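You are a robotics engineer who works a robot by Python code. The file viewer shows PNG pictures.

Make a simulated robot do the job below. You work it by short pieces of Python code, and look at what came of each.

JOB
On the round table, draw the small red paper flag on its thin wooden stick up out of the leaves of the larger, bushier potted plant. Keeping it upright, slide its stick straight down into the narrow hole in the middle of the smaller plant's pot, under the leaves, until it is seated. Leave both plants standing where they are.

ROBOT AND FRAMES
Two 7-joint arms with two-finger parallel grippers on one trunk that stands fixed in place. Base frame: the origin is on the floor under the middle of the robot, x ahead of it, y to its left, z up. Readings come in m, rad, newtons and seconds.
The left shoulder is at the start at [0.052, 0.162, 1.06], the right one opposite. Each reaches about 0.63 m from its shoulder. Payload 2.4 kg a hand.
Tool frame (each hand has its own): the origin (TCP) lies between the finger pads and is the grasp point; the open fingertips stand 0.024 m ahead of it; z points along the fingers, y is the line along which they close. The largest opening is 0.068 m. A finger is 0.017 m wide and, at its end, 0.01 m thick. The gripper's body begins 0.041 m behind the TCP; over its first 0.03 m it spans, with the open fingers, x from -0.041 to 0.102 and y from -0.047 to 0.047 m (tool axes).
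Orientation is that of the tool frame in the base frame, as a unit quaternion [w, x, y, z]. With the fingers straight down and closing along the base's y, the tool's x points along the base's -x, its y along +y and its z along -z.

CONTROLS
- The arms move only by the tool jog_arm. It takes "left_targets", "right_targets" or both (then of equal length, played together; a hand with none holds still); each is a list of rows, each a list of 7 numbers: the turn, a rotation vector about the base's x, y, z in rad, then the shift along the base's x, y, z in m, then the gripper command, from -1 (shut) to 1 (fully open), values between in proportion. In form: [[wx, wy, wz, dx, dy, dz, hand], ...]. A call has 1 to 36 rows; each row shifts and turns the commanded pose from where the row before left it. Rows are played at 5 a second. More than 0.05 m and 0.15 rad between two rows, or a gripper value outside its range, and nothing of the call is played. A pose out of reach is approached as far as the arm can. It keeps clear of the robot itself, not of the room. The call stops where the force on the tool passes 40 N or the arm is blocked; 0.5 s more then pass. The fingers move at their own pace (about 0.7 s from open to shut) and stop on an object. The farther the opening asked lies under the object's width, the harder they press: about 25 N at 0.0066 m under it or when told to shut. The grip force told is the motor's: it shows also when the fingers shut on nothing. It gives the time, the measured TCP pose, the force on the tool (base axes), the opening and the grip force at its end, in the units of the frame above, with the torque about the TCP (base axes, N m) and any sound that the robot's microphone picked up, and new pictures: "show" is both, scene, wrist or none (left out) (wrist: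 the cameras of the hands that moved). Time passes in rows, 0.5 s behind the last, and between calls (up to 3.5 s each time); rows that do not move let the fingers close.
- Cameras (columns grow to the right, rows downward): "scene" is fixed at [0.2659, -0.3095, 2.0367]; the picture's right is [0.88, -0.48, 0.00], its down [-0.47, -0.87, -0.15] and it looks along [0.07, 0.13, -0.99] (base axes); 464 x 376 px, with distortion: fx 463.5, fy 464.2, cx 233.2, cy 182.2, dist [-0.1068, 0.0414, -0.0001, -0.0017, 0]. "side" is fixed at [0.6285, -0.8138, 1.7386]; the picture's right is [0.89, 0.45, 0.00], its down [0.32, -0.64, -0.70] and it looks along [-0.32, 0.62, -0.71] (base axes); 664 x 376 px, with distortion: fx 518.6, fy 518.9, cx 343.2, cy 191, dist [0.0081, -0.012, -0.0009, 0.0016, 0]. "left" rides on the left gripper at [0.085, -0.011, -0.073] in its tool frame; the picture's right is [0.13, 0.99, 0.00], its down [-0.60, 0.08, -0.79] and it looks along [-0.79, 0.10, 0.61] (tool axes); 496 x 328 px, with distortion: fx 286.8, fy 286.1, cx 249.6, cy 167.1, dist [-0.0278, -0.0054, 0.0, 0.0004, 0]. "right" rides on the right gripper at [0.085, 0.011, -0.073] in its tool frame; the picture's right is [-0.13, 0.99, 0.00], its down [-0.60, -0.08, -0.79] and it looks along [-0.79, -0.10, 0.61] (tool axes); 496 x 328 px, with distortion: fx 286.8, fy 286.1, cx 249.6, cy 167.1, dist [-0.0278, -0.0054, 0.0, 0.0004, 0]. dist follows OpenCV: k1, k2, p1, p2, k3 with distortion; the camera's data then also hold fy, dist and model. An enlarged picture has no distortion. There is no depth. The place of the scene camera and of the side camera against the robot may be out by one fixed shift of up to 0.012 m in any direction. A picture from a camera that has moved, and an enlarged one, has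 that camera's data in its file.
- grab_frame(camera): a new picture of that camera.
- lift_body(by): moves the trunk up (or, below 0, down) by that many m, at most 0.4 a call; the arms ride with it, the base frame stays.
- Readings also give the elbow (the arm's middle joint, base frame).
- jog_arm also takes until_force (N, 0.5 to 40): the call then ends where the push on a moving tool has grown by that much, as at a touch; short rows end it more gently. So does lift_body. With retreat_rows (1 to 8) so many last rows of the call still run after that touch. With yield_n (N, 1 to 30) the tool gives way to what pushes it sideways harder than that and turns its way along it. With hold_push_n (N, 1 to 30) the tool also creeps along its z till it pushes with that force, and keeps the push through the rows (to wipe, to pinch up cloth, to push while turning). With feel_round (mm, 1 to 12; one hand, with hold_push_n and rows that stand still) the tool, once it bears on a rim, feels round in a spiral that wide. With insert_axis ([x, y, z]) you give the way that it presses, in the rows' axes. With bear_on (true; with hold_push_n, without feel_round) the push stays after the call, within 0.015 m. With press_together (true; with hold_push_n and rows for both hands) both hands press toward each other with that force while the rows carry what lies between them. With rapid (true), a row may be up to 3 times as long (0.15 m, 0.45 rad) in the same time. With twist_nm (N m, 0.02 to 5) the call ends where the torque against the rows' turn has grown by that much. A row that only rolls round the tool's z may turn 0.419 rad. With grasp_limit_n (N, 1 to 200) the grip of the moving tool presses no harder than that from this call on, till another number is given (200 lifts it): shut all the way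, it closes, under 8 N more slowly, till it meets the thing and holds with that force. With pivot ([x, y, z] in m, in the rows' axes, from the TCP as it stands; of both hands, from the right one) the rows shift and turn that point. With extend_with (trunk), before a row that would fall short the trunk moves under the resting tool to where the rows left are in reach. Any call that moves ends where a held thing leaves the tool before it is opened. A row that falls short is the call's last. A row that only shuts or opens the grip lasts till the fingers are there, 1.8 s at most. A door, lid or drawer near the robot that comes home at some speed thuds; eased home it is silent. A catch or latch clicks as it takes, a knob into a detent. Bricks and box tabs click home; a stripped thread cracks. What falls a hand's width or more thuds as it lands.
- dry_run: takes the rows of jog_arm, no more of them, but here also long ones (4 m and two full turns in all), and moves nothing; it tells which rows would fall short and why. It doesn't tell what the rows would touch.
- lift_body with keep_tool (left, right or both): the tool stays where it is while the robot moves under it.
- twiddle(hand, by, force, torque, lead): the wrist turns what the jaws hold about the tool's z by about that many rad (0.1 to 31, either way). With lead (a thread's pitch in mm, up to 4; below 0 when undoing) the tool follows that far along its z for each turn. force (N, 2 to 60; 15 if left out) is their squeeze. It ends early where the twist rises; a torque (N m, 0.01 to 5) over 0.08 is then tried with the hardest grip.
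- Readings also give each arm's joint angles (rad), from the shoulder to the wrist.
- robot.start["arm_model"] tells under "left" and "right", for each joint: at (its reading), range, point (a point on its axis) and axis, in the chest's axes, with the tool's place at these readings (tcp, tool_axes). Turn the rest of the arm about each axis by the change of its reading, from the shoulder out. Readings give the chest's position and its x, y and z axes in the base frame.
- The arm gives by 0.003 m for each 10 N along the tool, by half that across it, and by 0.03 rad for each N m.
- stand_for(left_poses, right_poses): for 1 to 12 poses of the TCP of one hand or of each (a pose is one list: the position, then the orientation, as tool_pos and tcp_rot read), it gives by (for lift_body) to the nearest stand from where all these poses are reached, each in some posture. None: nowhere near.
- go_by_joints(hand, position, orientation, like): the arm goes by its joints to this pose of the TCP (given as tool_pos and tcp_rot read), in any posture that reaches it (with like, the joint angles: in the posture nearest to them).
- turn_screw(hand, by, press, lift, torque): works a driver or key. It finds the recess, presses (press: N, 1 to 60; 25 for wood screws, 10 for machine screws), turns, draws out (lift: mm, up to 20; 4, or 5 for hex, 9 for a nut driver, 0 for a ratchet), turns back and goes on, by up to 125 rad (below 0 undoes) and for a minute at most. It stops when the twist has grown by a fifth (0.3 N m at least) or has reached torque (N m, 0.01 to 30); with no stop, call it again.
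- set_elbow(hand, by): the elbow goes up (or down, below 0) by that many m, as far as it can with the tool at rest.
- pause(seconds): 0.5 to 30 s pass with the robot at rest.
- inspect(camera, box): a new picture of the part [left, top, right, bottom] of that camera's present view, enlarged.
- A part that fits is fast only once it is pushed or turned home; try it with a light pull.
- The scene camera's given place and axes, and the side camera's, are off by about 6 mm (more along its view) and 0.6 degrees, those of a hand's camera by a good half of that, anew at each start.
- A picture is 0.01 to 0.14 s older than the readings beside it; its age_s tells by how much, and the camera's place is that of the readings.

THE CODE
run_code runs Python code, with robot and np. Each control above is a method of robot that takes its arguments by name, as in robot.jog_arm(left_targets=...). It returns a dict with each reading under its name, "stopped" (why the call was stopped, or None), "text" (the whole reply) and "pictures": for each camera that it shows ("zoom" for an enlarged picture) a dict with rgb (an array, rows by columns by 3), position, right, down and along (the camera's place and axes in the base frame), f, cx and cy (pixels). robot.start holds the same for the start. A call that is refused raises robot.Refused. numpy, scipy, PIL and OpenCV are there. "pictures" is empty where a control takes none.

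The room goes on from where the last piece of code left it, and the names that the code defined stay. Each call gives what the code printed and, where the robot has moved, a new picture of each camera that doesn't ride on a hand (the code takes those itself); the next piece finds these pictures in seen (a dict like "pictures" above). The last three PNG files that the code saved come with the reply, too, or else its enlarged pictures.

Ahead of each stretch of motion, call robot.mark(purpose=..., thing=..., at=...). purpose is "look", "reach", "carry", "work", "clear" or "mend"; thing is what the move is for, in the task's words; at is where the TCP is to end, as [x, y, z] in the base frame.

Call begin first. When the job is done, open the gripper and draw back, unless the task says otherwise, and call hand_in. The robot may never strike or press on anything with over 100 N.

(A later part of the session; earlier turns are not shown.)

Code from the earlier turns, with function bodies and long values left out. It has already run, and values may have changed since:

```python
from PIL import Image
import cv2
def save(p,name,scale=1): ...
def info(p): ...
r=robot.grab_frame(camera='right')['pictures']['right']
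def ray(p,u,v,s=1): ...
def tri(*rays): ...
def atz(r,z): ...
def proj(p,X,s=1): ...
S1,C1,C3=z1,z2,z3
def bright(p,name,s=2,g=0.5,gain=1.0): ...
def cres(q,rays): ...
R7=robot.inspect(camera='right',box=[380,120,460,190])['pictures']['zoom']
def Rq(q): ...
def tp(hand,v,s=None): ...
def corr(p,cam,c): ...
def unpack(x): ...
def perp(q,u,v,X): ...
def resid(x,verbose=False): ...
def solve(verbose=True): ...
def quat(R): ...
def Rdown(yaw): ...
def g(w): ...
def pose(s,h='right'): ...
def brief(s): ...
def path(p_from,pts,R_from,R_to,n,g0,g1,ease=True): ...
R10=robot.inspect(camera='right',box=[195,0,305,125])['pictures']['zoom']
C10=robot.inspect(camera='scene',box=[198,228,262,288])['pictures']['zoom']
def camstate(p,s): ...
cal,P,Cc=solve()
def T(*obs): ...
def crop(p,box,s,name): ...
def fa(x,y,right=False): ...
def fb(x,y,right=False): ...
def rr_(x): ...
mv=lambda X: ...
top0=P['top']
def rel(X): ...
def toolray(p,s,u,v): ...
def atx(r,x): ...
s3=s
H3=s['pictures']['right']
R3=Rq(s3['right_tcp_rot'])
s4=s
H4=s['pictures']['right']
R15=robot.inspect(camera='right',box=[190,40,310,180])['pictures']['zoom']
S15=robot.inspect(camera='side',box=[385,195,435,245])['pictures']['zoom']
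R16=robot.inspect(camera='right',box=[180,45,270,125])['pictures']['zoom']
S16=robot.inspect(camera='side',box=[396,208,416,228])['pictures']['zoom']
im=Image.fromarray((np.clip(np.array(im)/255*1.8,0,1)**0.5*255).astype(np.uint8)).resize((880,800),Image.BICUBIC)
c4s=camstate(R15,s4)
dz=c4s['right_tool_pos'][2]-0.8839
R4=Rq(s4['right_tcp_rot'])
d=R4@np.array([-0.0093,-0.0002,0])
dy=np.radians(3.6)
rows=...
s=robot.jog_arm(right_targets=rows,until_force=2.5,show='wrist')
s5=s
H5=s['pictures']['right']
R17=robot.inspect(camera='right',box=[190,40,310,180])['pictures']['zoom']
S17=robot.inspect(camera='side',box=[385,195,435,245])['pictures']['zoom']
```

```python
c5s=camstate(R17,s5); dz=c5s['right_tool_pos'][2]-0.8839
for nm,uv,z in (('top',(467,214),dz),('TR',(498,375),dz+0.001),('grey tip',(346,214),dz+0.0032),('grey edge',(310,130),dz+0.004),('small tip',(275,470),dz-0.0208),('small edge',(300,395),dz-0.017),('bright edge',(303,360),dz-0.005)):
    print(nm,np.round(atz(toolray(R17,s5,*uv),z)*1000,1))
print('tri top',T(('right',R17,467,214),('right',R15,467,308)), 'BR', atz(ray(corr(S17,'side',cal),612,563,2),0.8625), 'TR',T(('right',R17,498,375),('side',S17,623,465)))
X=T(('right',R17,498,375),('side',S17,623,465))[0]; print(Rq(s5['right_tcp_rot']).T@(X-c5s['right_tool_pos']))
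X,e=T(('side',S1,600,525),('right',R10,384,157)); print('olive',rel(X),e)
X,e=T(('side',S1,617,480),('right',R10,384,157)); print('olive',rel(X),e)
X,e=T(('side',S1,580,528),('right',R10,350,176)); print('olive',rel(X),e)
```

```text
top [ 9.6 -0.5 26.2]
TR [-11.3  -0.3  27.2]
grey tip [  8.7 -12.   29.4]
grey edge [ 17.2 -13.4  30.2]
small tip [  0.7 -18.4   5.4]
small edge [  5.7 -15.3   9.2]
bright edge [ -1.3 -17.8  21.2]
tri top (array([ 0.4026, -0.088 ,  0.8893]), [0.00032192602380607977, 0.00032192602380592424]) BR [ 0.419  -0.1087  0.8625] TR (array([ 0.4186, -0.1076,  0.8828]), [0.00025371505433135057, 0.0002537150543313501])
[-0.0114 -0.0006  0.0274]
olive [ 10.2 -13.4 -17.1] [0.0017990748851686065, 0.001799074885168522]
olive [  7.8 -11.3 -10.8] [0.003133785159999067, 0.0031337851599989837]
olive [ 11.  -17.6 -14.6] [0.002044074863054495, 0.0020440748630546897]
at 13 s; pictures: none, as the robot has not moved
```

```python
R5=Rq(s5['right_tcp_rot']); top5=c5s['right_tool_pos']+R5@np.array([0.0096,-0.0005,0.0262]); a5=R5@np.array([-1,0.01,0]);a5[2]=0;a5/=np.linalg.norm(a5); n5=np.cross([0,0,1],a5)
print(top5,np.degrees(np.arctan2(a5[1],a5[0])))
def now(X): r_=rel(X)/1000; return top5+r_[0]*a5+r_[1]*n5+[0,0,r_[2]]
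R18=robot.inspect(camera='right',box=[185,40,265,110])['pictures']['zoom']
im=np.array(bright(R18,'a.png',2,0.5,2.0)); im2=np.array(bright(S17,'b.png',2,0.6,1.6))
for (u,v),col in (((384,157),(255,0,0)),((385,130),(0,0,255))):
  for z in (-0.003,-0.01,-0.02,-0.03,-0.04):
    X=atz(ray(corr(R10,'right',cal),u,v,2),top0[2]+z); Y=now(X)
    p1=proj(corr(R18,'right',cal),Y,2);p2=proj(corr(S17,'side',cal),Y,2)
    for I,p_ in ((im,p1),(im2,p2)):
        cv2.circle(I,tuple(int(k) for k in p_),4,col,1); cv2.putText(I,str(int(z*1000)),(int(p_[0])+6,int(p_[1])),0,0.4,col)
Image.fromarray(im).save('a.png');Image.fromarray(im2).save('b.png')
```

```text
[ 0.4051 -0.0916  0.8839] -48.96905842380531
at 13 s; pictures: a.png, b.png
```

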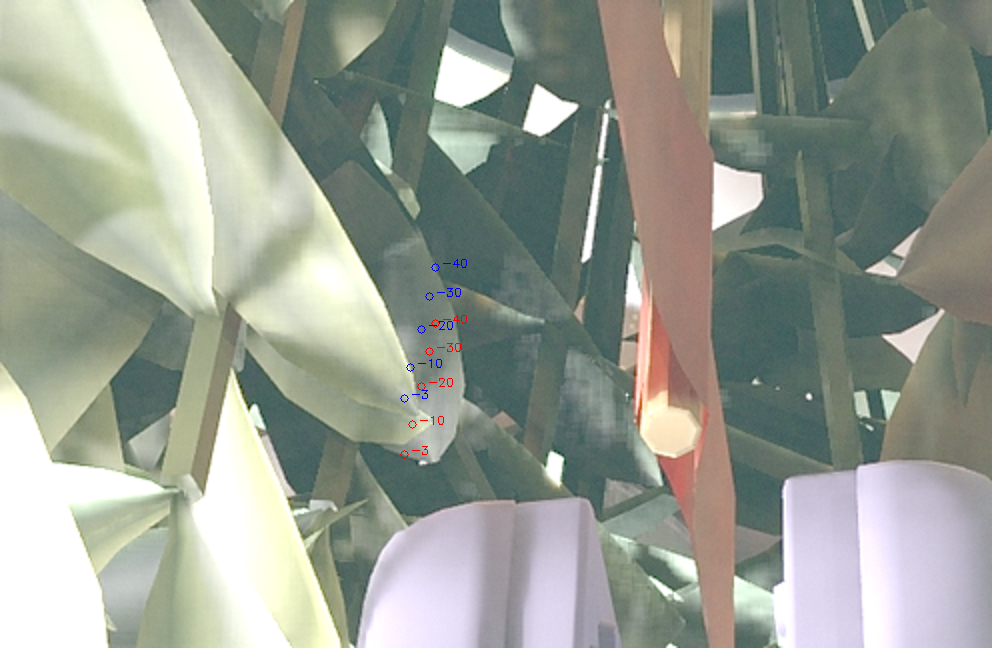

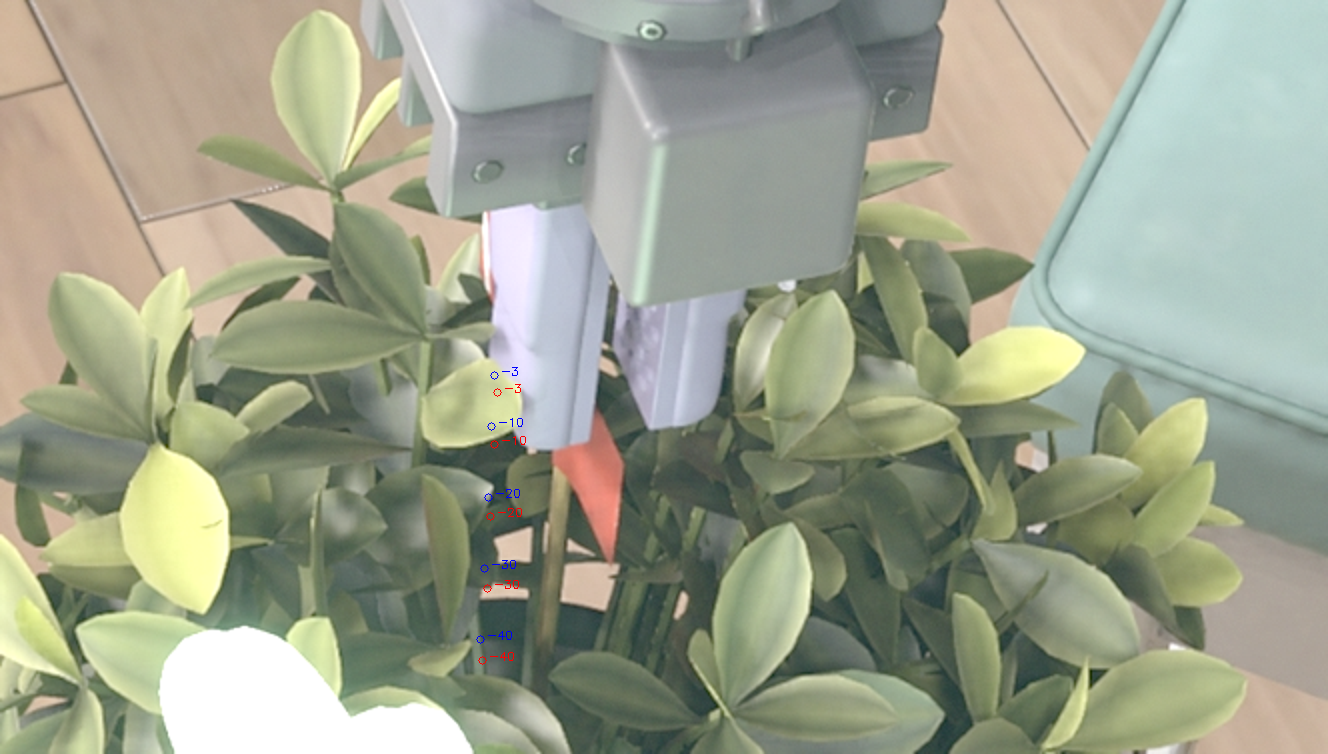

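```python
d=R5@np.array([-0.0015,0.0008,0]); d[2]=0
robot.mark(purpose='reach',thing='small red paper flag',at=(np.array(s5['right_tool_pos'])+d+[0,0,-0.012]).round(4).tolist())
rows=[[0,0,0,*d[:2],-0.0005,g(0.007)]]+[[0,0,0,0,0,-z,g(0.007)] for z in (0.002,0.0025,0.0025,0.0025,0.002)]
s=robot.jog_arm(right_targets=rows,until_force=2.5,show='wrist'); brief(s); s6=s
R19=robot.inspect(camera='right',box=[190,40,310,180])['pictures']['zoom']
S19=robot.inspect(camera='side',box=[385,195,435,245])['pictures']['zoom']
bright(R19,'b.png',2,0.55,1.5); bright(S19,'c.png',2,0.75,1.2)
print(camstate(R19,s6))
```

```text
{'stopped': None, 'time_s': 14.4, 'right_tool_pos': [0.4144, -0.0991, 0.8953], 'right_tcp_rot': [0.001, 0.419, 0.908, -0.002], 'right_force': [-0.1, 0.4, -0.5], 'right_moment': [0.0, 0.01, 0.0], 'right_grip_width': 0.0072, 'right_grip_force': 0.0, 'right_joint angles': [1.401, 0.522, -1.491, 1.438, 1.349, -1.494, 1.782], 'right_elbow': [0.2552, -0.259, 1.0859], "right joints allow a turn about the tool's z of": [1.222, -4.712], 'chest position': [0.0286, 0.0023, 1.1419]}
{'right_tool_pos': array([ 0.4151, -0.1007,  0.8962]), 'right_tcp_rot': [0.001, 0.419, 0.908, -0.002]}
at 14 s; pictures: scene, side, b.png, c.png
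```

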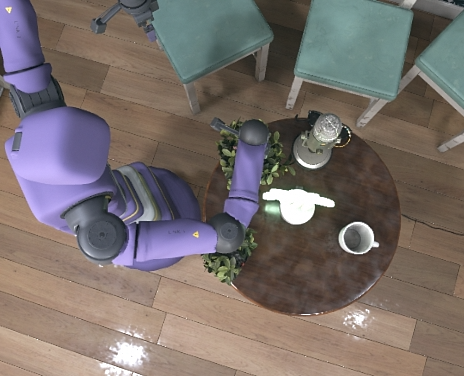

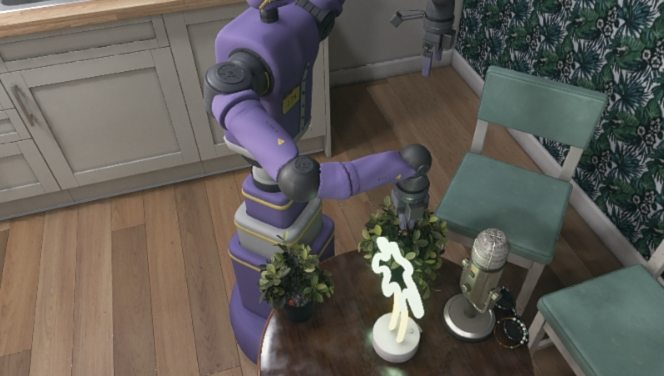

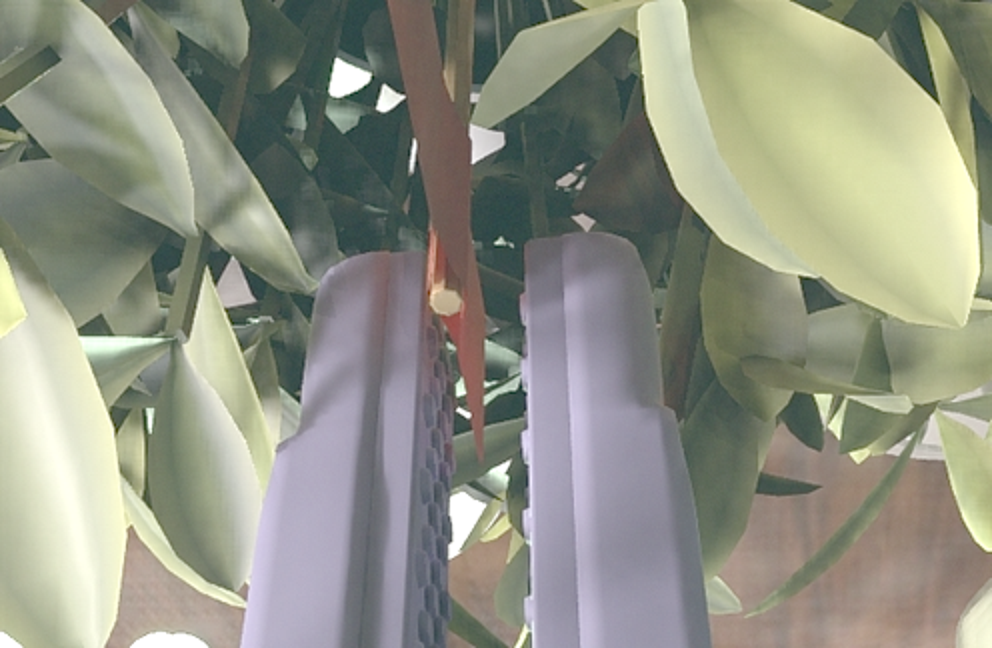

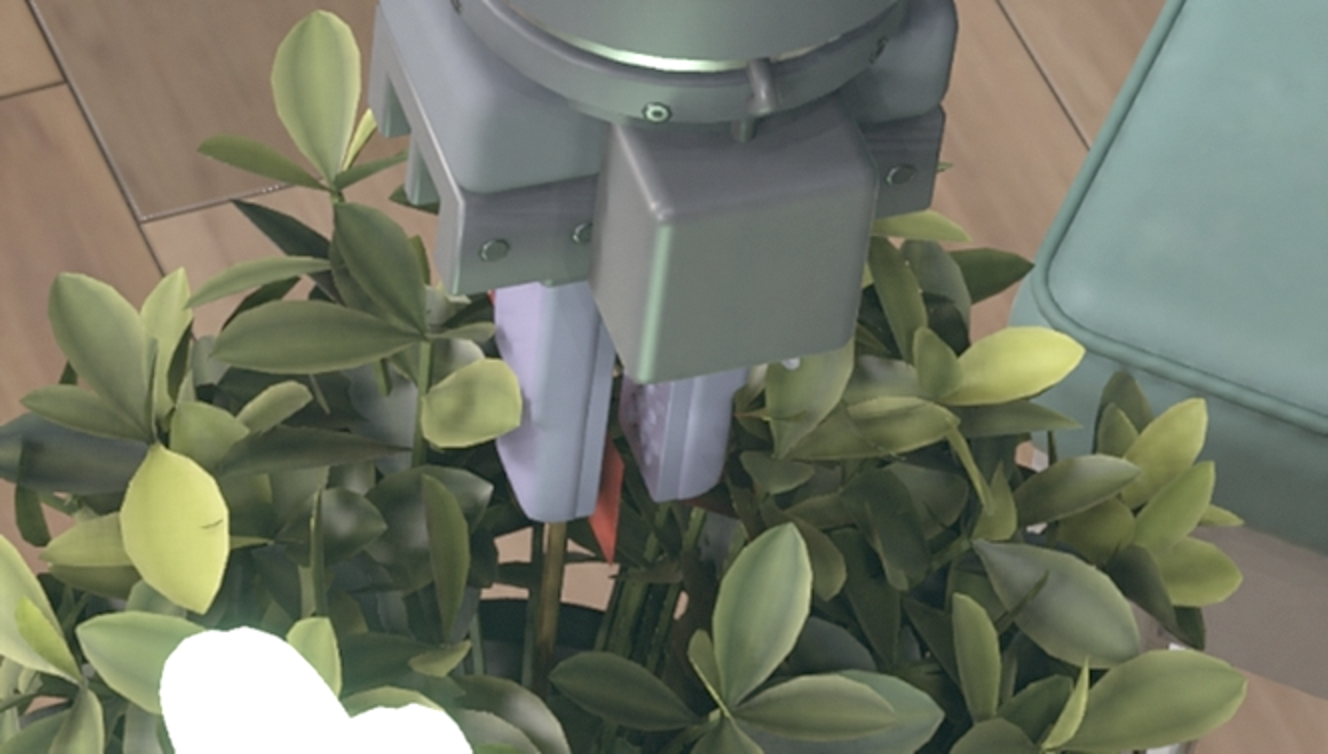

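```python
c6s=camstate(R19,s6); dz=c6s['right_tool_pos'][2]-0.8839
for nm,uv,z in (('top',(447,298),dz),('TR',(482,462),dz+0.001)):
    print(nm,np.round(atz(toolray(R19,s6,*uv),z)*1000,1))
X,e=T(('right',R15,453,180),('right',H5,508,72),('right',R19,473,122)); dd=X-top5; print('overhang leaf',np.round(np.array([dd@a5,dd@n5,dd[2]])*1000,1),e)
R6m=Rq(s6['right_tcp_rot']); d=R6m@np.array([0,-0.0014,0]); d[2]=0
robot.mark(purpose='reach',thing='small red paper flag',at=(np.array(s6['right_tool_pos'])+d).round(4).tolist())
s=robot.jog_arm(right_targets=[[0,0,0,*d,-1],[0,0,0,0,0,0,-1],[0,0,0,0,0,0,-1]],show='wrist'); brief(s); s7=s
R20=robot.inspect(camera='right',box=[190,0,310,180])['pictures']['zoom']
S20=robot.inspect(camera='side',box=[385,195,435,245])['pictures']['zoom']
bright(R20,'b.png',2,0.55,1.5); bright(S20,'c.png',2,0.75,1.2)
print(camstate(R20,s7))
```

```text
top [12.  -1.4 12.3]
TR [-9.1 -1.4 13.3]
overhang leaf [-45.6   9.6  46.1] [0.0008130816341733129, 9.886907954589586e-05, 0.0008157796145981674]
{'stopped': None, 'time_s': 15.0, 'right_tool_pos': [0.4132, -0.1013, 0.8964], 'right_tcp_rot': [0.003, 0.42, 0.907, -0.001], 'right_force': [-0.1, -0.5, 0.0], 'right_mean force': [-0.06, -0.13, 0.3], 'right_moment': [-0.04, -0.03, 0.04], 'right_grip_width': 0.0, 'right_grip_force': 22.6, 'right_joint angles': [1.4, 0.529, -1.489, 1.454, 1.349, -1.494, 1.789], 'right_elbow': [0.2528, -0.264, 1.0851], "right joints allow a turn about the tool's z of": [1.222, -4.712], 'chest position': [0.0286, 0.0022, 1.1419]}
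{'right_tool_pos': array([ 0.4138, -0.1006,  0.8972]), 'right_tcp_rot': [0.003, 0.42, 0.907, -0.001]}
at 15 s; pictures: scene, side, b.png, c.png
```

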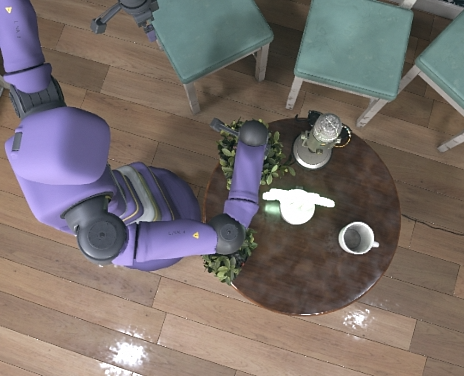

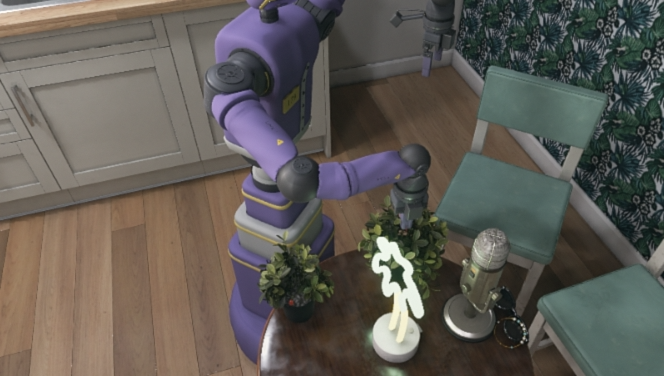

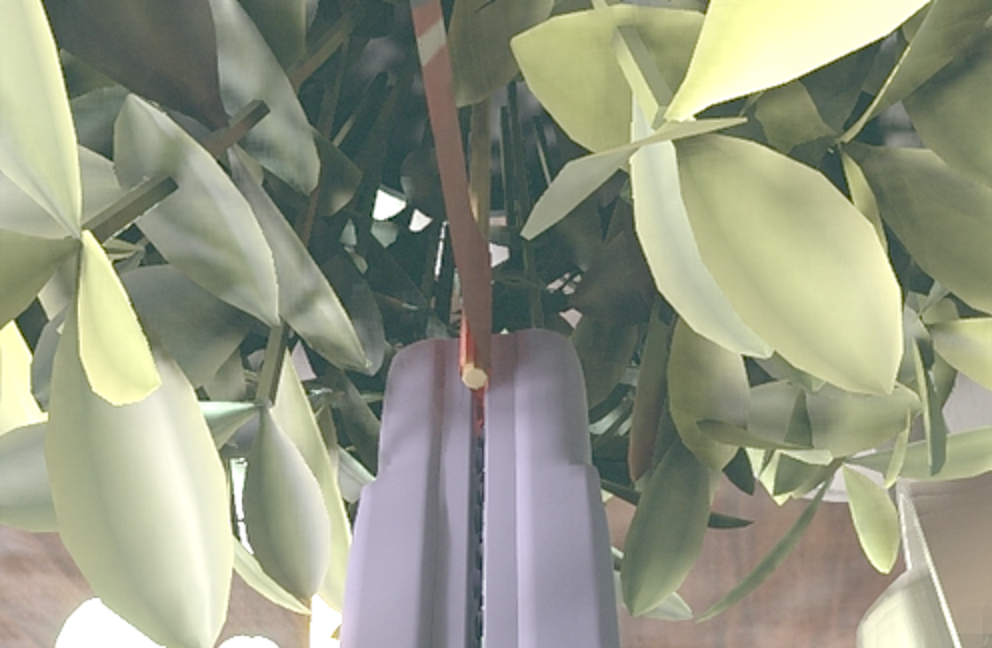

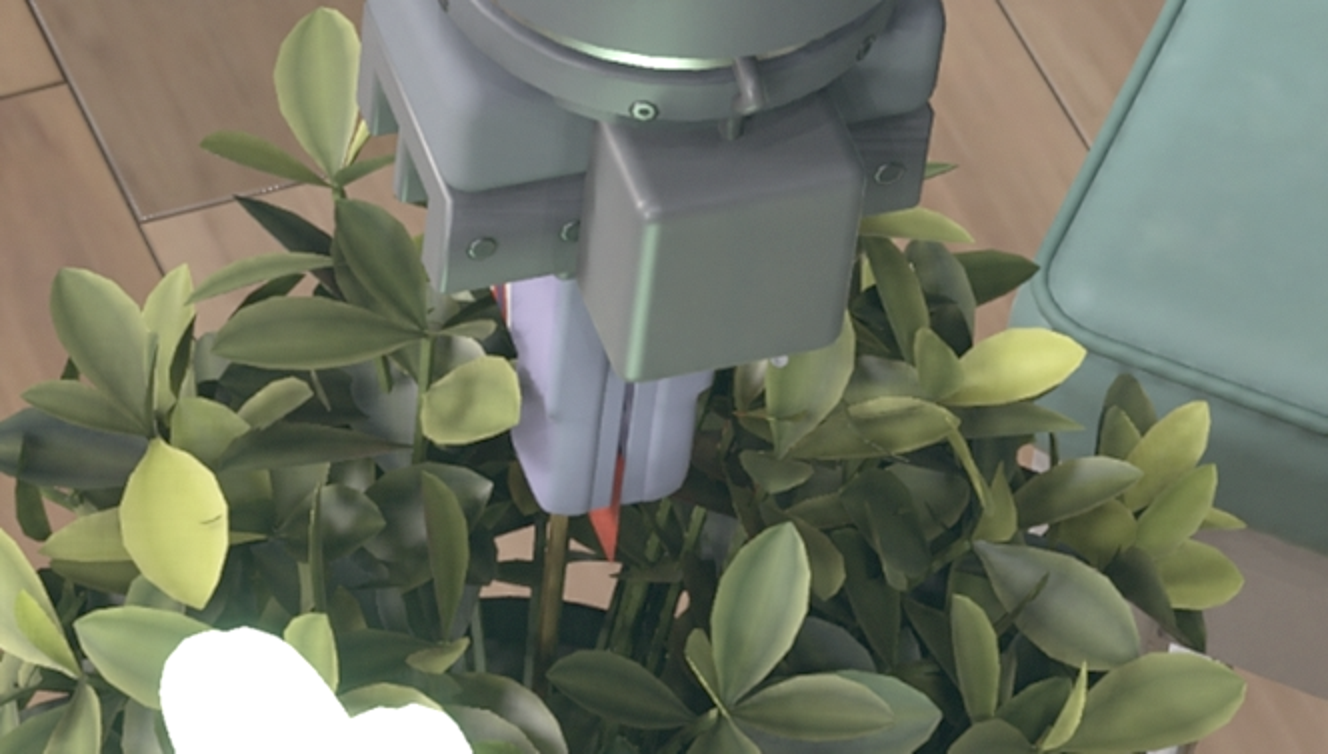

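```python
robot.mark(purpose='work',thing='small red paper flag',at=[0.4135,-0.101,1.09])
rows=[[0,0,0,0,0,z,-1] for z in (0.002,0.003,0.005,0.005,0.005,0.005,0.005,0.005,0.005)]
s=robot.jog_arm(right_targets=rows,until_force=2.5,show='wrist'); brief(s); s8=s
R21=robot.inspect(camera='right',box=[190,0,310,180])['pictures']['zoom']
S21=robot.inspect(camera='side',box=[385,195,435,245])['pictures']['zoom']
bright(R21,'b.png',2,0.55,1.5); bright(S21,'c.png',2,0.75,1.2)
print(camstate(R21,s8))
```

```text
{'stopped': None, 'time_s': 17.3, 'right_tool_pos': [0.4119, -0.1017, 0.9387], 'right_tcp_rot': [0.002, 0.418, 0.908, 0.001], 'right_force': [0.7, -0.2, 0.9], 'right_moment': [0.01, -0.02, 0.01], 'right_grip_width': 0.0, 'right_grip_force': 22.5, 'right_joint angles': [1.475, 0.55, -1.436, 1.504, 1.408, -1.595, 1.805], 'right_elbow': [0.2533, -0.2611, 1.1044], "right joints allow a turn about the tool's z of": [1.222, -4.712], 'chest position': [0.0286, 0.0023, 1.1419]}
{'right_tool_pos': array([ 0.4127, -0.0991,  0.9382]), 'right_tcp_rot': [0.002, 0.418, 0.908, 0.001]}
at 17 s; pictures: scene, side, b.png, c.png
```

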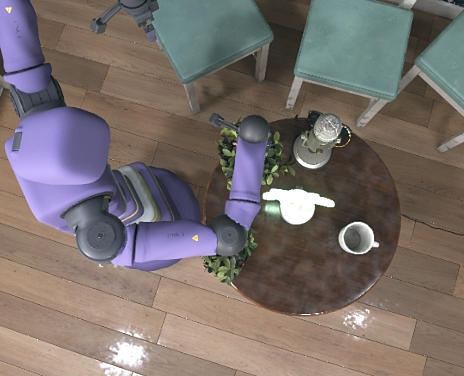

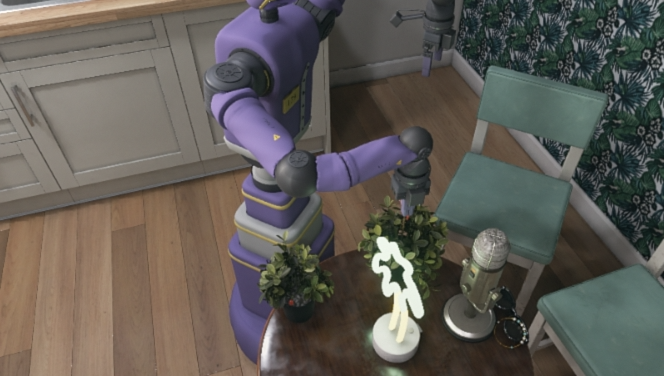

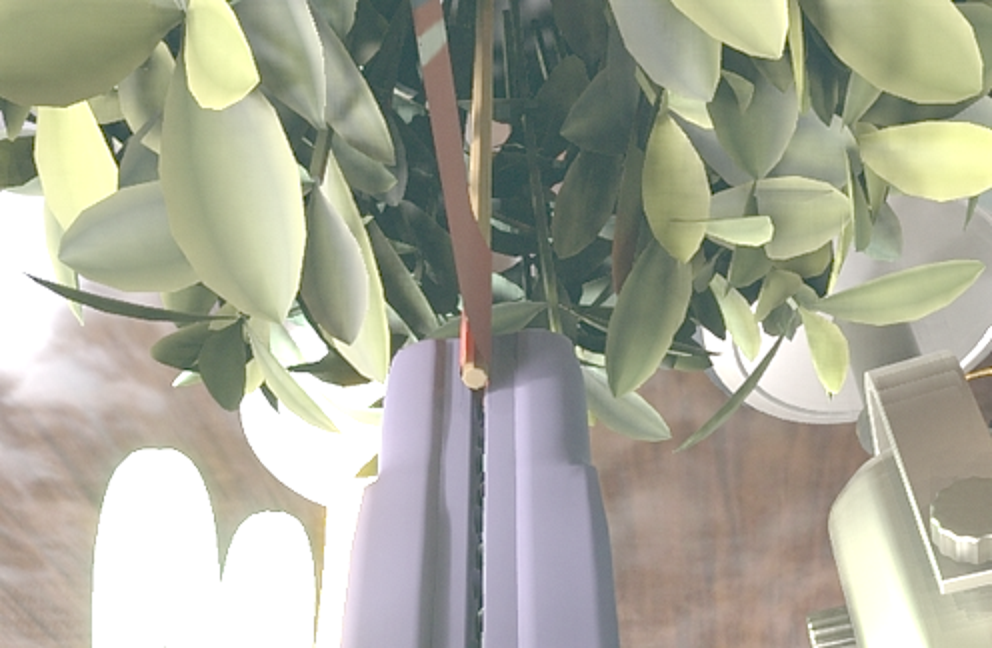

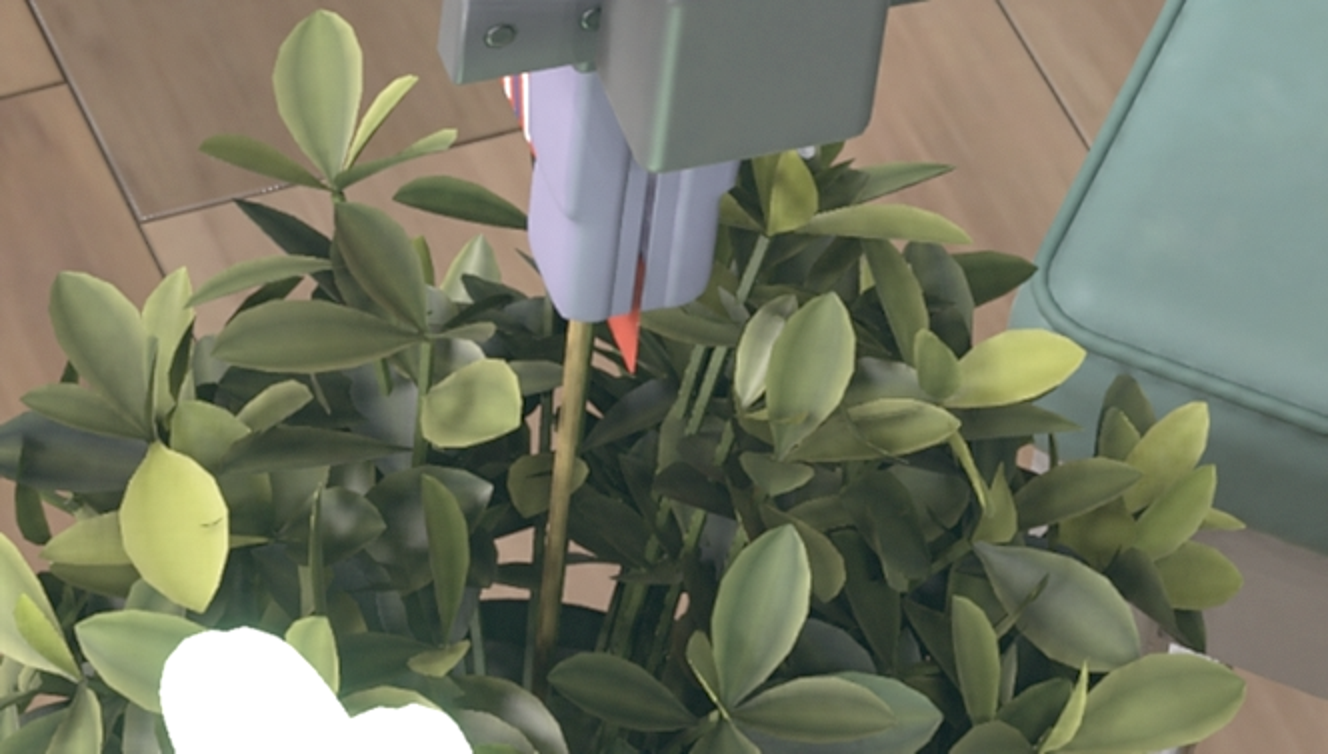

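```python
robot.mark(purpose='work',thing='small red paper flag',at=[0.413,-0.101,1.098])
rows=[[0,0,0,0,0,z,-1] for z in (0.004,0.006,0.008,0.012,0.016,0.02,0.024,0.026,0.022,0.014,0.008)]
print(robot.dry_run(right_targets=rows)['text'])
s=robot.jog_arm(right_targets=rows,show='wrist'); brief(s); s9=s
H9=s['pictures']['right']
R22=robot.inspect(camera='right',box=[190,0,310,130])['pictures']['zoom']
S22=robot.inspect(camera='side',box=[385,135,445,215])['pictures']['zoom']
bright(R22,'b.png',2,0.7,1.2); bright(S22,'c.png',2,0.75,1.2)
print(camstate(R22,s9))
```

```text
every row is in reach
{'stopped': None, 'time_s': 20.0, 'right_tool_pos': [0.4142, -0.1009, 1.0983], 'right_tcp_rot': [0.002, 0.418, 0.908, 0.001], 'right_force': [-0.5, -0.3, -0.6], 'right_moment': [-0.02, -0.01, -0.02], 'right_grip_width': 0.0, 'right_grip_force': 22.8, 'right_joint angles': [1.965, 0.489, -1.517, 1.346, 1.791, -1.817, 1.756], 'right_elbow': [0.2543, -0.2514, 1.2066], "right joints allow a turn about the tool's z of": [1.222, -4.712], 'chest position': [0.0264, 0.0015, 1.139]}
{'right_tool_pos': array([ 0.4132, -0.1006,  1.098 ]), 'right_tcp_rot': [0.002, 0.418, 0.908, 0.001]}
at 20 s; pictures: scene, side, b.png, c.png
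```

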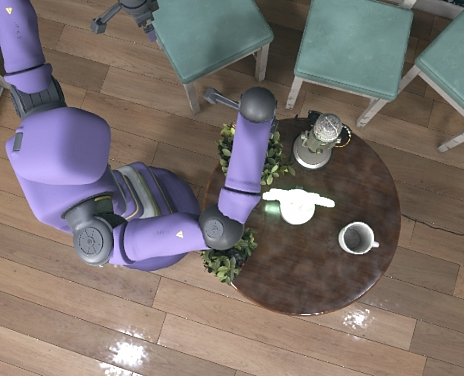

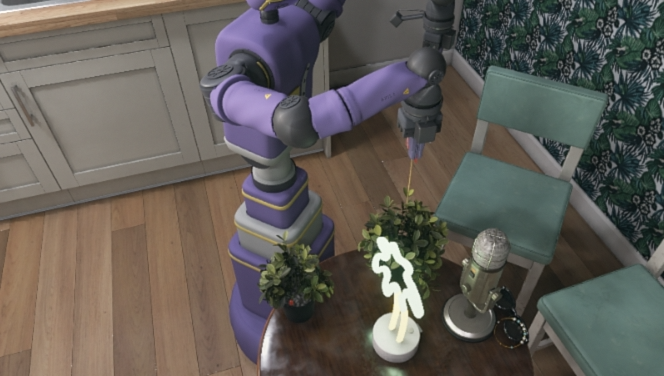

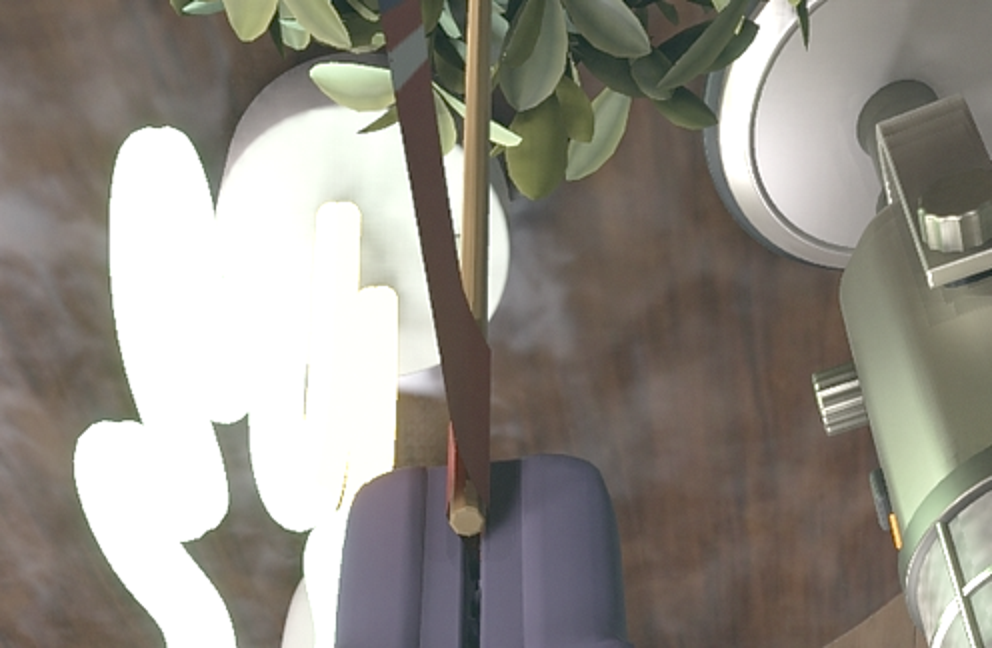

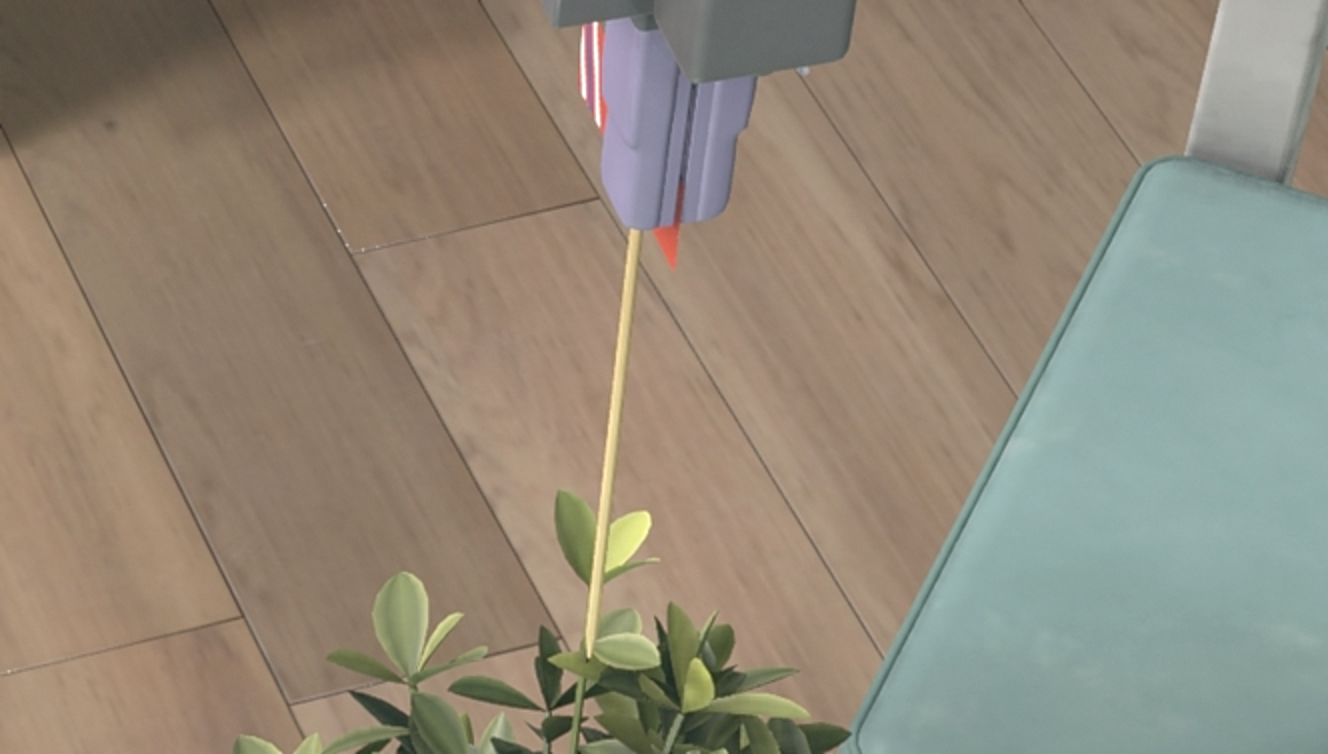

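```python
c9s=camstate(R22,s9); R9m=Rq(s9['right_tcp_rot'])
p9=(np.array(s9['right_tool_pos'])+c9s['right_tool_pos'])/2
# plane of the stick in the tool frame from the hand camera
o,d1=toolray(R22,s9,466,518); _,d2=toolray(R22,s9,478.5,0); _,d3=toolray(R22,s9,474.5,250)
nn=np.cross(d1,d2);nn/=np.linalg.norm(nn); print(nn,d3@nn)
topT=atz((o,d1),0.0133); print('top in tool',topT)
os_,ds=ray(corr(S22,'side',cal),588,658,2); os_=R9m.T@(os_-p9); ds=R9m.T@ds
t=((o-os_)@nn)/(ds@nn); tipT=os_+t*ds; print('tip in tool',tipT,np.linalg.norm(tipT-topT))
for z in (0.15,0.16,0.17,0.18): X=atz((os_,ds),z); print(z,X,(X-o)@nn)
C22=robot.inspect(camera='scene',box=[195,220,265,290])['pictures']['zoom']
S23=robot.inspect(camera='side',box=[255,228,340,325])['pictures']['zoom']
bright(C22,'a.png',2,0.65,1.3); bright(S23,'b.png',2,0.65,1.3); save(H9,'c.png',2)
```

```text
[-0.1642  0.9864 -0.0024] 0.0013350291217004793
top in tool [ 0.0113 -0.0003  0.0133]
tip in tool [0.0122 0.0002 0.1709] 0.15759400070635732
0.15 [-0.0057 -0.0075  0.15  ] -0.004658870025724271
0.16 [ 0.0029 -0.0038  0.16  ] -0.0024287674133807277
0.17 [ 0.0114 -0.0001  0.17  ] -0.0001986648010371656
0.18 [0.02   0.0036 0.18  ] 0.002031437811306434
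at 20 s; pictures: a.png, b.png, c.png
```

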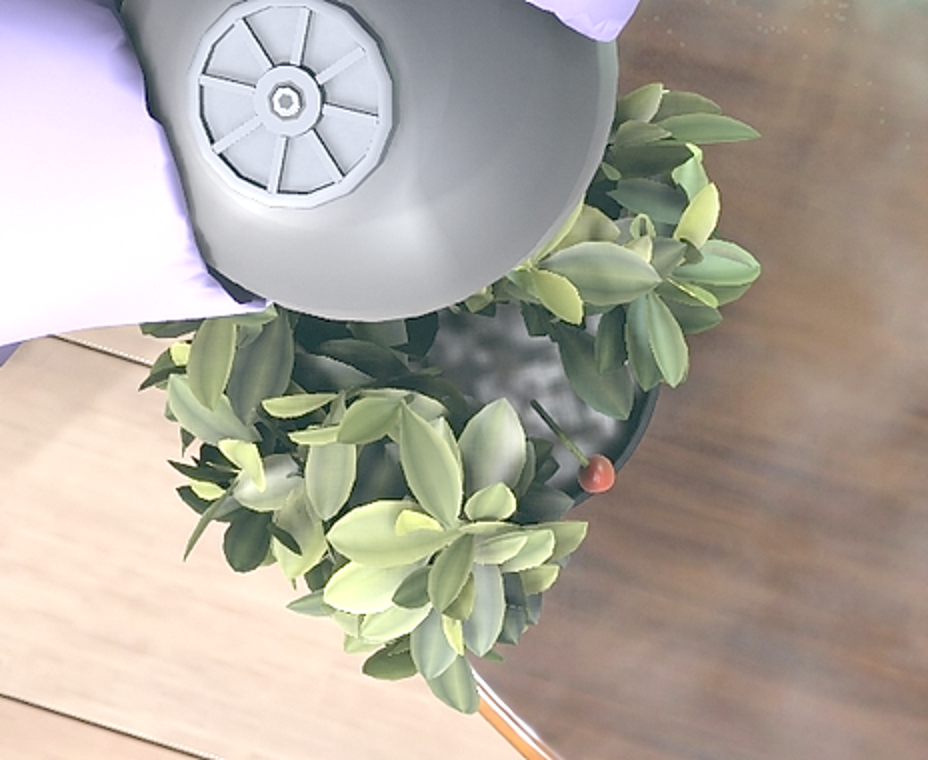

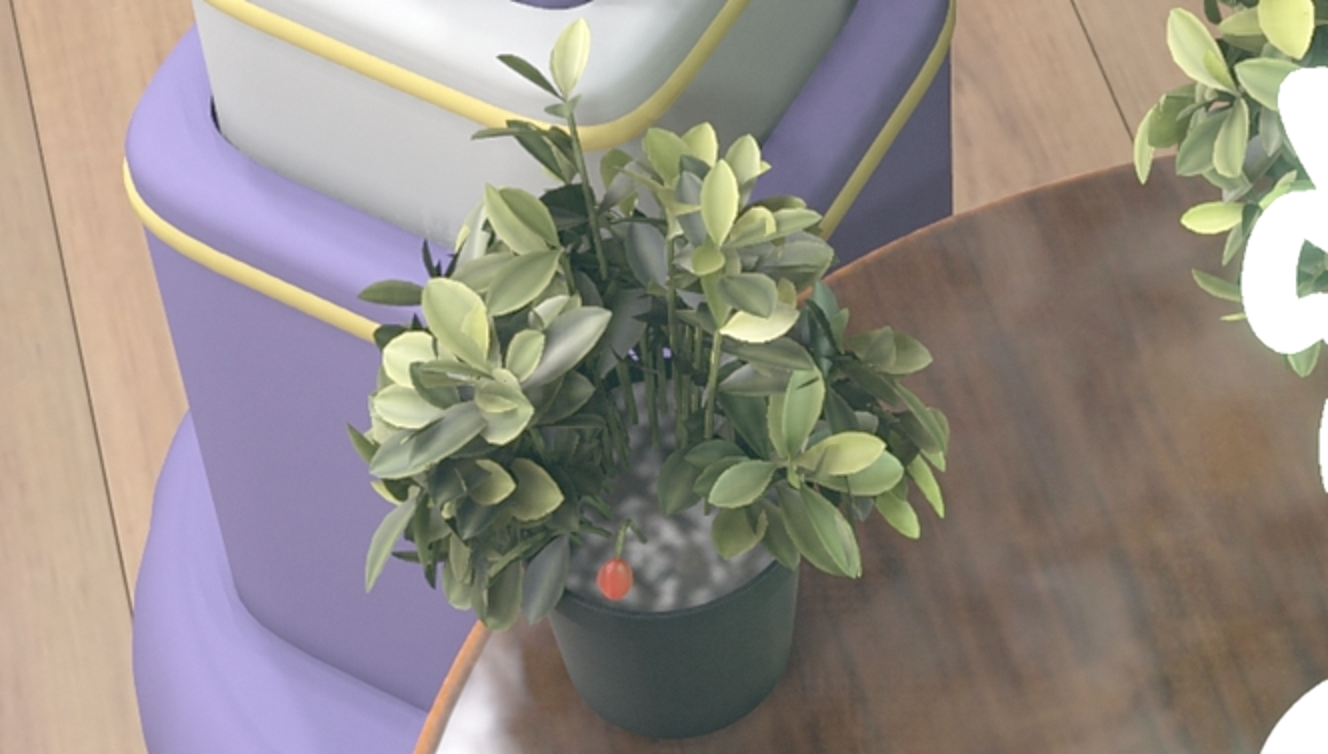

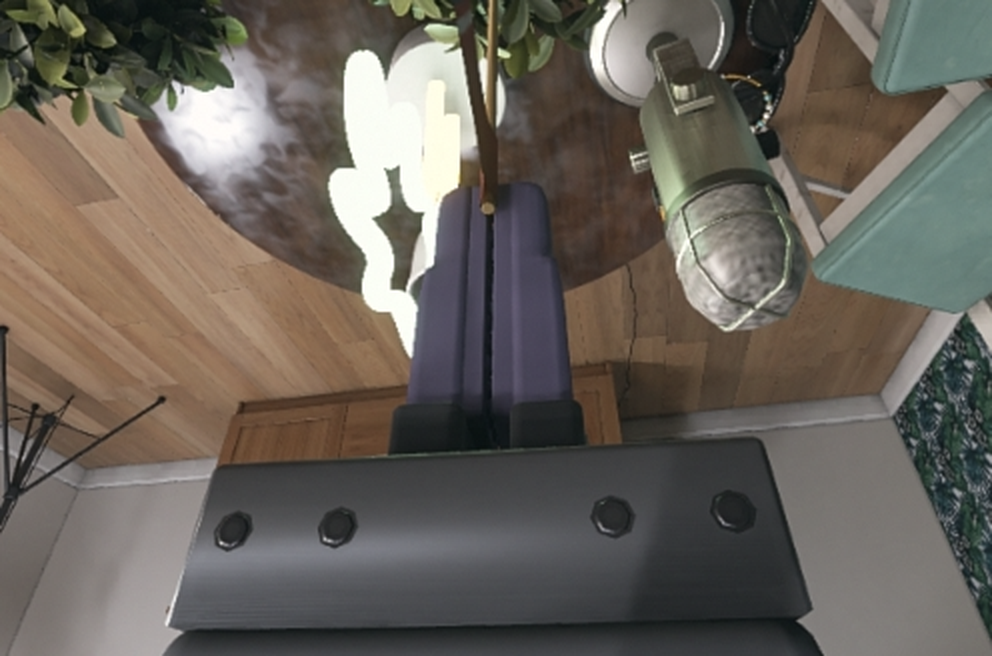

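```python
pc=Cc['rim'][:2].copy(); print(pc)
def relS(X,yw=np.radians(-49)):
    d=X[:2]-pc; return np.round(np.array([d@[np.cos(yw),np.sin(yw)]*1000,d@[-np.sin(yw),np.cos(yw)]*1000,X[2]*1000]),1)
def epi(pS,uvS,pC,name,zs=(0.80,0.82,0.84,0.86,0.88,0.90)):
    return [proj(corr(pC,'scene',cal),atz(ray(corr(pS,'side',cal),*uvS,2),z),2) for z in zs]
# composite of the scene views, in C22's pixels
def warp(src,dst,s=2):
    k=dst['f']/src['f']; Mx=np.array([[k*s,0,(dst['cx']-k*src['cx'])*s+0.5],[0,k*s,(dst['cy']-k*src['cy'])*s+0.5]])
    h,w=dst['rgb'].shape[:2]; return cv2.warpAffine(np.asarray(src['rgb']),Mx,(w*s,h*s),flags=cv2.INTER_CUBIC)
I1=warp(C22,C22);I2=warp(C3,C22);I3=warp(C10,C22)
comp=I1.copy(); comp[:330,:]=I3[:330,:]; 
xs=int(proj(C22,atz(ray(C3,300,400,2),0.85),2)[0]); comp[:345,xs:]=I2[:345,xs:]
comp=(np.clip(comp/255*1.3,0,1)**0.65*255).astype(np.uint8)
pts={'A':(500,375),'B':(611,315),'C':(558,248),'D':(718,330),'E':(567,100),'F':(583,20),'G':(720,245),'H':(578,297),'I':(672,215),'J':(600,165),'K':(487,185),'L':(440,280),'M':(650,290),'N':(620,290)}
cols=[(255,0,0),(0,0,255),(255,0,255),(0,255,255),(255,128,0),(255,255,255),(255,255,0)]*2
side=np.array(bright(S23,'b.png',2,0.65,1.3))
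for (k,uv),col in zip(pts.items(),cols):
    E=epi(S23,uv,C22,k); cv2.circle(side,uv,4,col,1); cv2.putText(side,k,(uv[0]+5,uv[1]),0,0.6,col,2)
    cv2.line(comp,tuple(E[0].astype(int)),tuple(E[-1].astype(int)),col,1)
    for e in E: cv2.circle(comp,tuple(e.astype(int)),2,col,-1)
    cv2.putText(comp,k,tuple(E[-1].astype(int)),0,0.6,col,2)
cv2.circle(comp,tuple(proj(corr(C22,'scene',cal),[*pc,0.776],2).astype(int)),6,(0,255,0),2)
Image.fromarray(comp).save('a.png');Image.fromarray(side).save('b.png')
```

```text
[ 0.2513 -0.2985]
at 20 s; pictures: a.png, b.png
```

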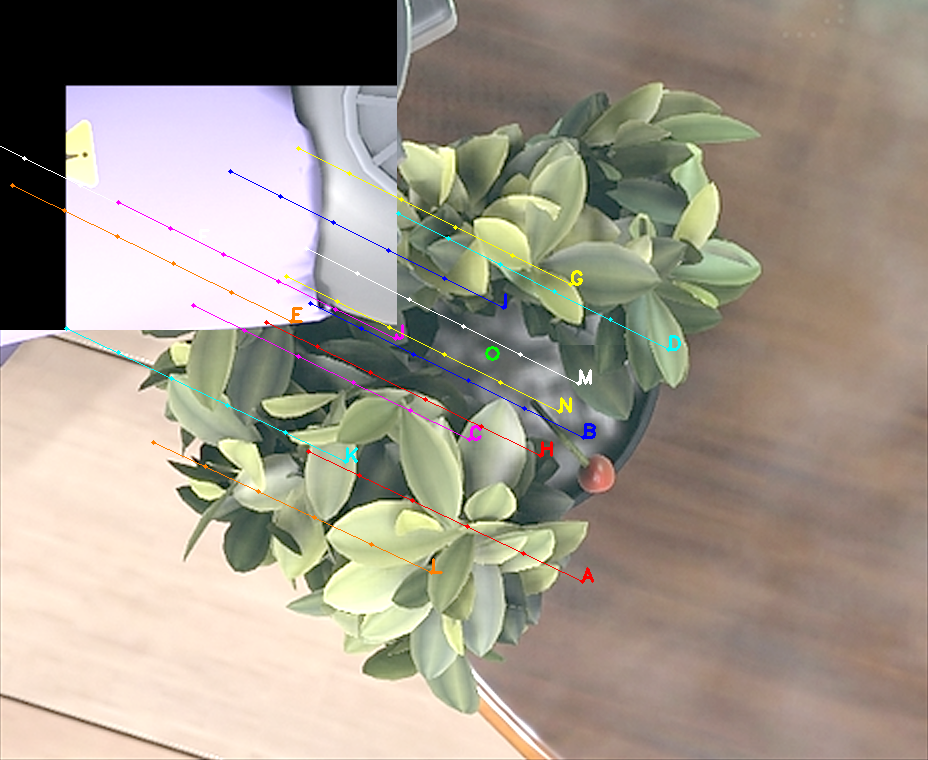

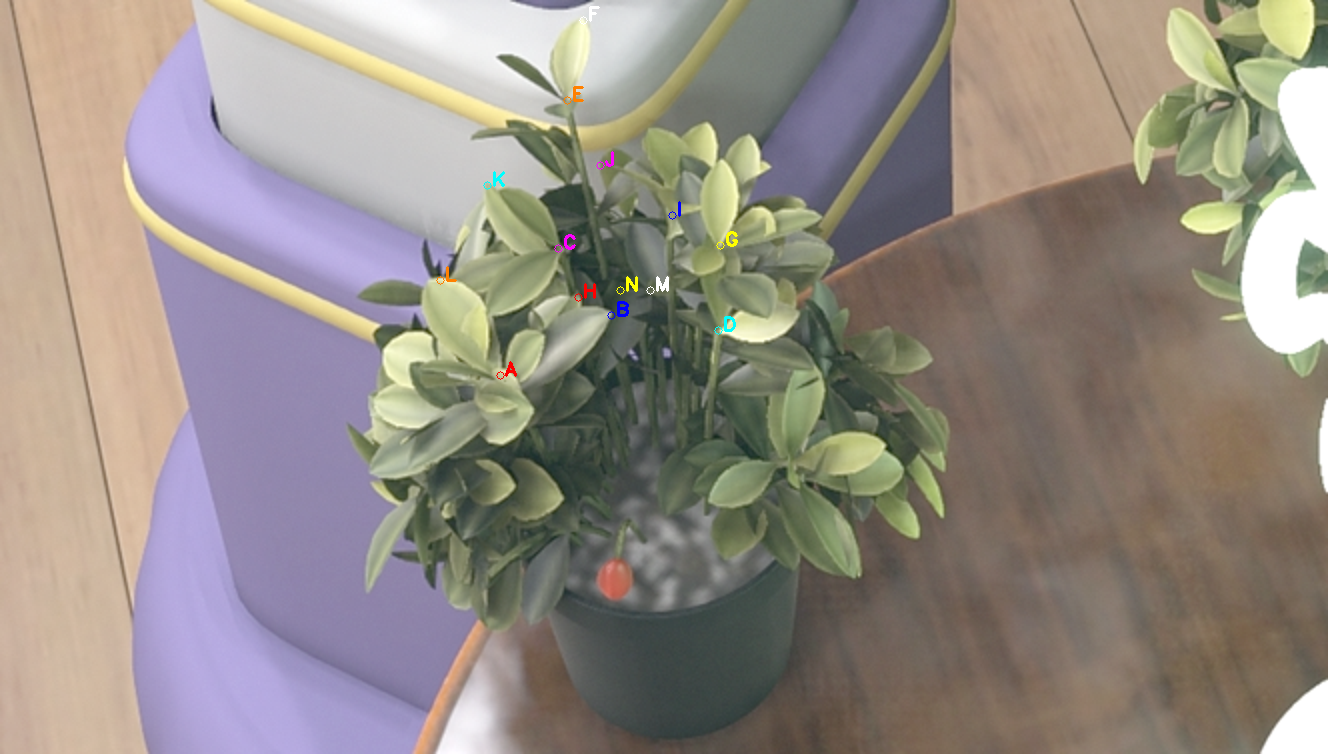

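```python
def cropb(p,box,s,gain=1.5,gm=0.6):
    im=Image.fromarray(np.asarray(p['rgb'])).crop(box); im=im.resize((im.width*s,im.height*s),Image.BICUBIC)
    return (np.clip(np.array(im)/255*gain,0,1)**gm*255).astype(np.uint8)
outs=[]
for Hp in (H4,H3):
    I=cropb(Hp,(0,60,110,250),4)
    for k,col in (('E',(255,0,0)),('F',(0,0,255)),('C',(255,0,255))):
        for z in (0.84,0.86,0.88,0.90,0.92):
            X=atz(ray(corr(S23,'side',cal),*pts[k],2),z); u,v=proj(corr(Hp,'right',cal),X,4); v-=240
            cv2.circle(I,(int(u),int(v)),3,col,-1); cv2.putText(I,k+str(int(z*100)),(int(u)+4,int(v)),0,0.4,col)
    outs.append(I)
Image.fromarray(np.hstack(outs)).save('a.png')
I=cropb(r,(20,0,260,130),4,1.2,0.7)
for k,col in (('E',(255,0,0)),('F',(0,0,255)),('C',(255,0,255)),('B',(0,255,255)),('J',(255,255,0))):
    for z in (0.84,0.86,0.88,0.90,0.92):
        X=atz(ray(corr(S23,'side',cal),*pts[k],2),z); u,v=proj(corr(r,'right',cal),X,4); u-=80
        cv2.circle(I,(int(u),int(v)),3,col,-1); cv2.putText(I,k+str(int(z*100)),(int(u)+4,int(v)),0,0.4,col)
Image.fromarray(I).save('b.png')
S24=robot.inspect(camera='side',box=[275,230,315,285])['pictures']['zoom']; bright(S24,'c.png',2,0.6,1.5)
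for k in ('E','F','J'):
    for z in (0.86,0.88,0.9,0.92): print(k,relS(atz(ray(corr(S23,'side',cal),*pts[k],2),z)))
for k,uv in (('A',(455,522)),('B',(503,400)),('C',(398,402)),('D',(531,266))):
    X,e=T(('side',S23,*pts[k]),('scene',C22,*uv)); print(k,relS(X),np.round(e[0]*1000,1))
```

```text
E [-75.9  -6.7 860. ]
E [-59.8  -7.7 880. ]
E [-43.7  -8.8 900. ]
E [-27.5  -9.8 920. ]
F [-103.     2.4  860. ]
F [-86.2   1.1 880. ]
F [-69.4  -0.1 900. ]
F [-52.7  -1.4 920. ]
J [-51.7  -1.8 860. ]
J [-36.1  -2.9 880. ]
J [-20.5  -4.  900. ]
J [ -4.9  -5.2 920. ]
A [  6.4 -38.6 855.9] 0.1
B [  6.9  -8.3 872.8] 0.2
C [-15.4 -17.7 875.5] 0.3
D [  1.8  21.2 849.4] 1.5
at 20 s; pictures: a.png, b.png, c.png
```

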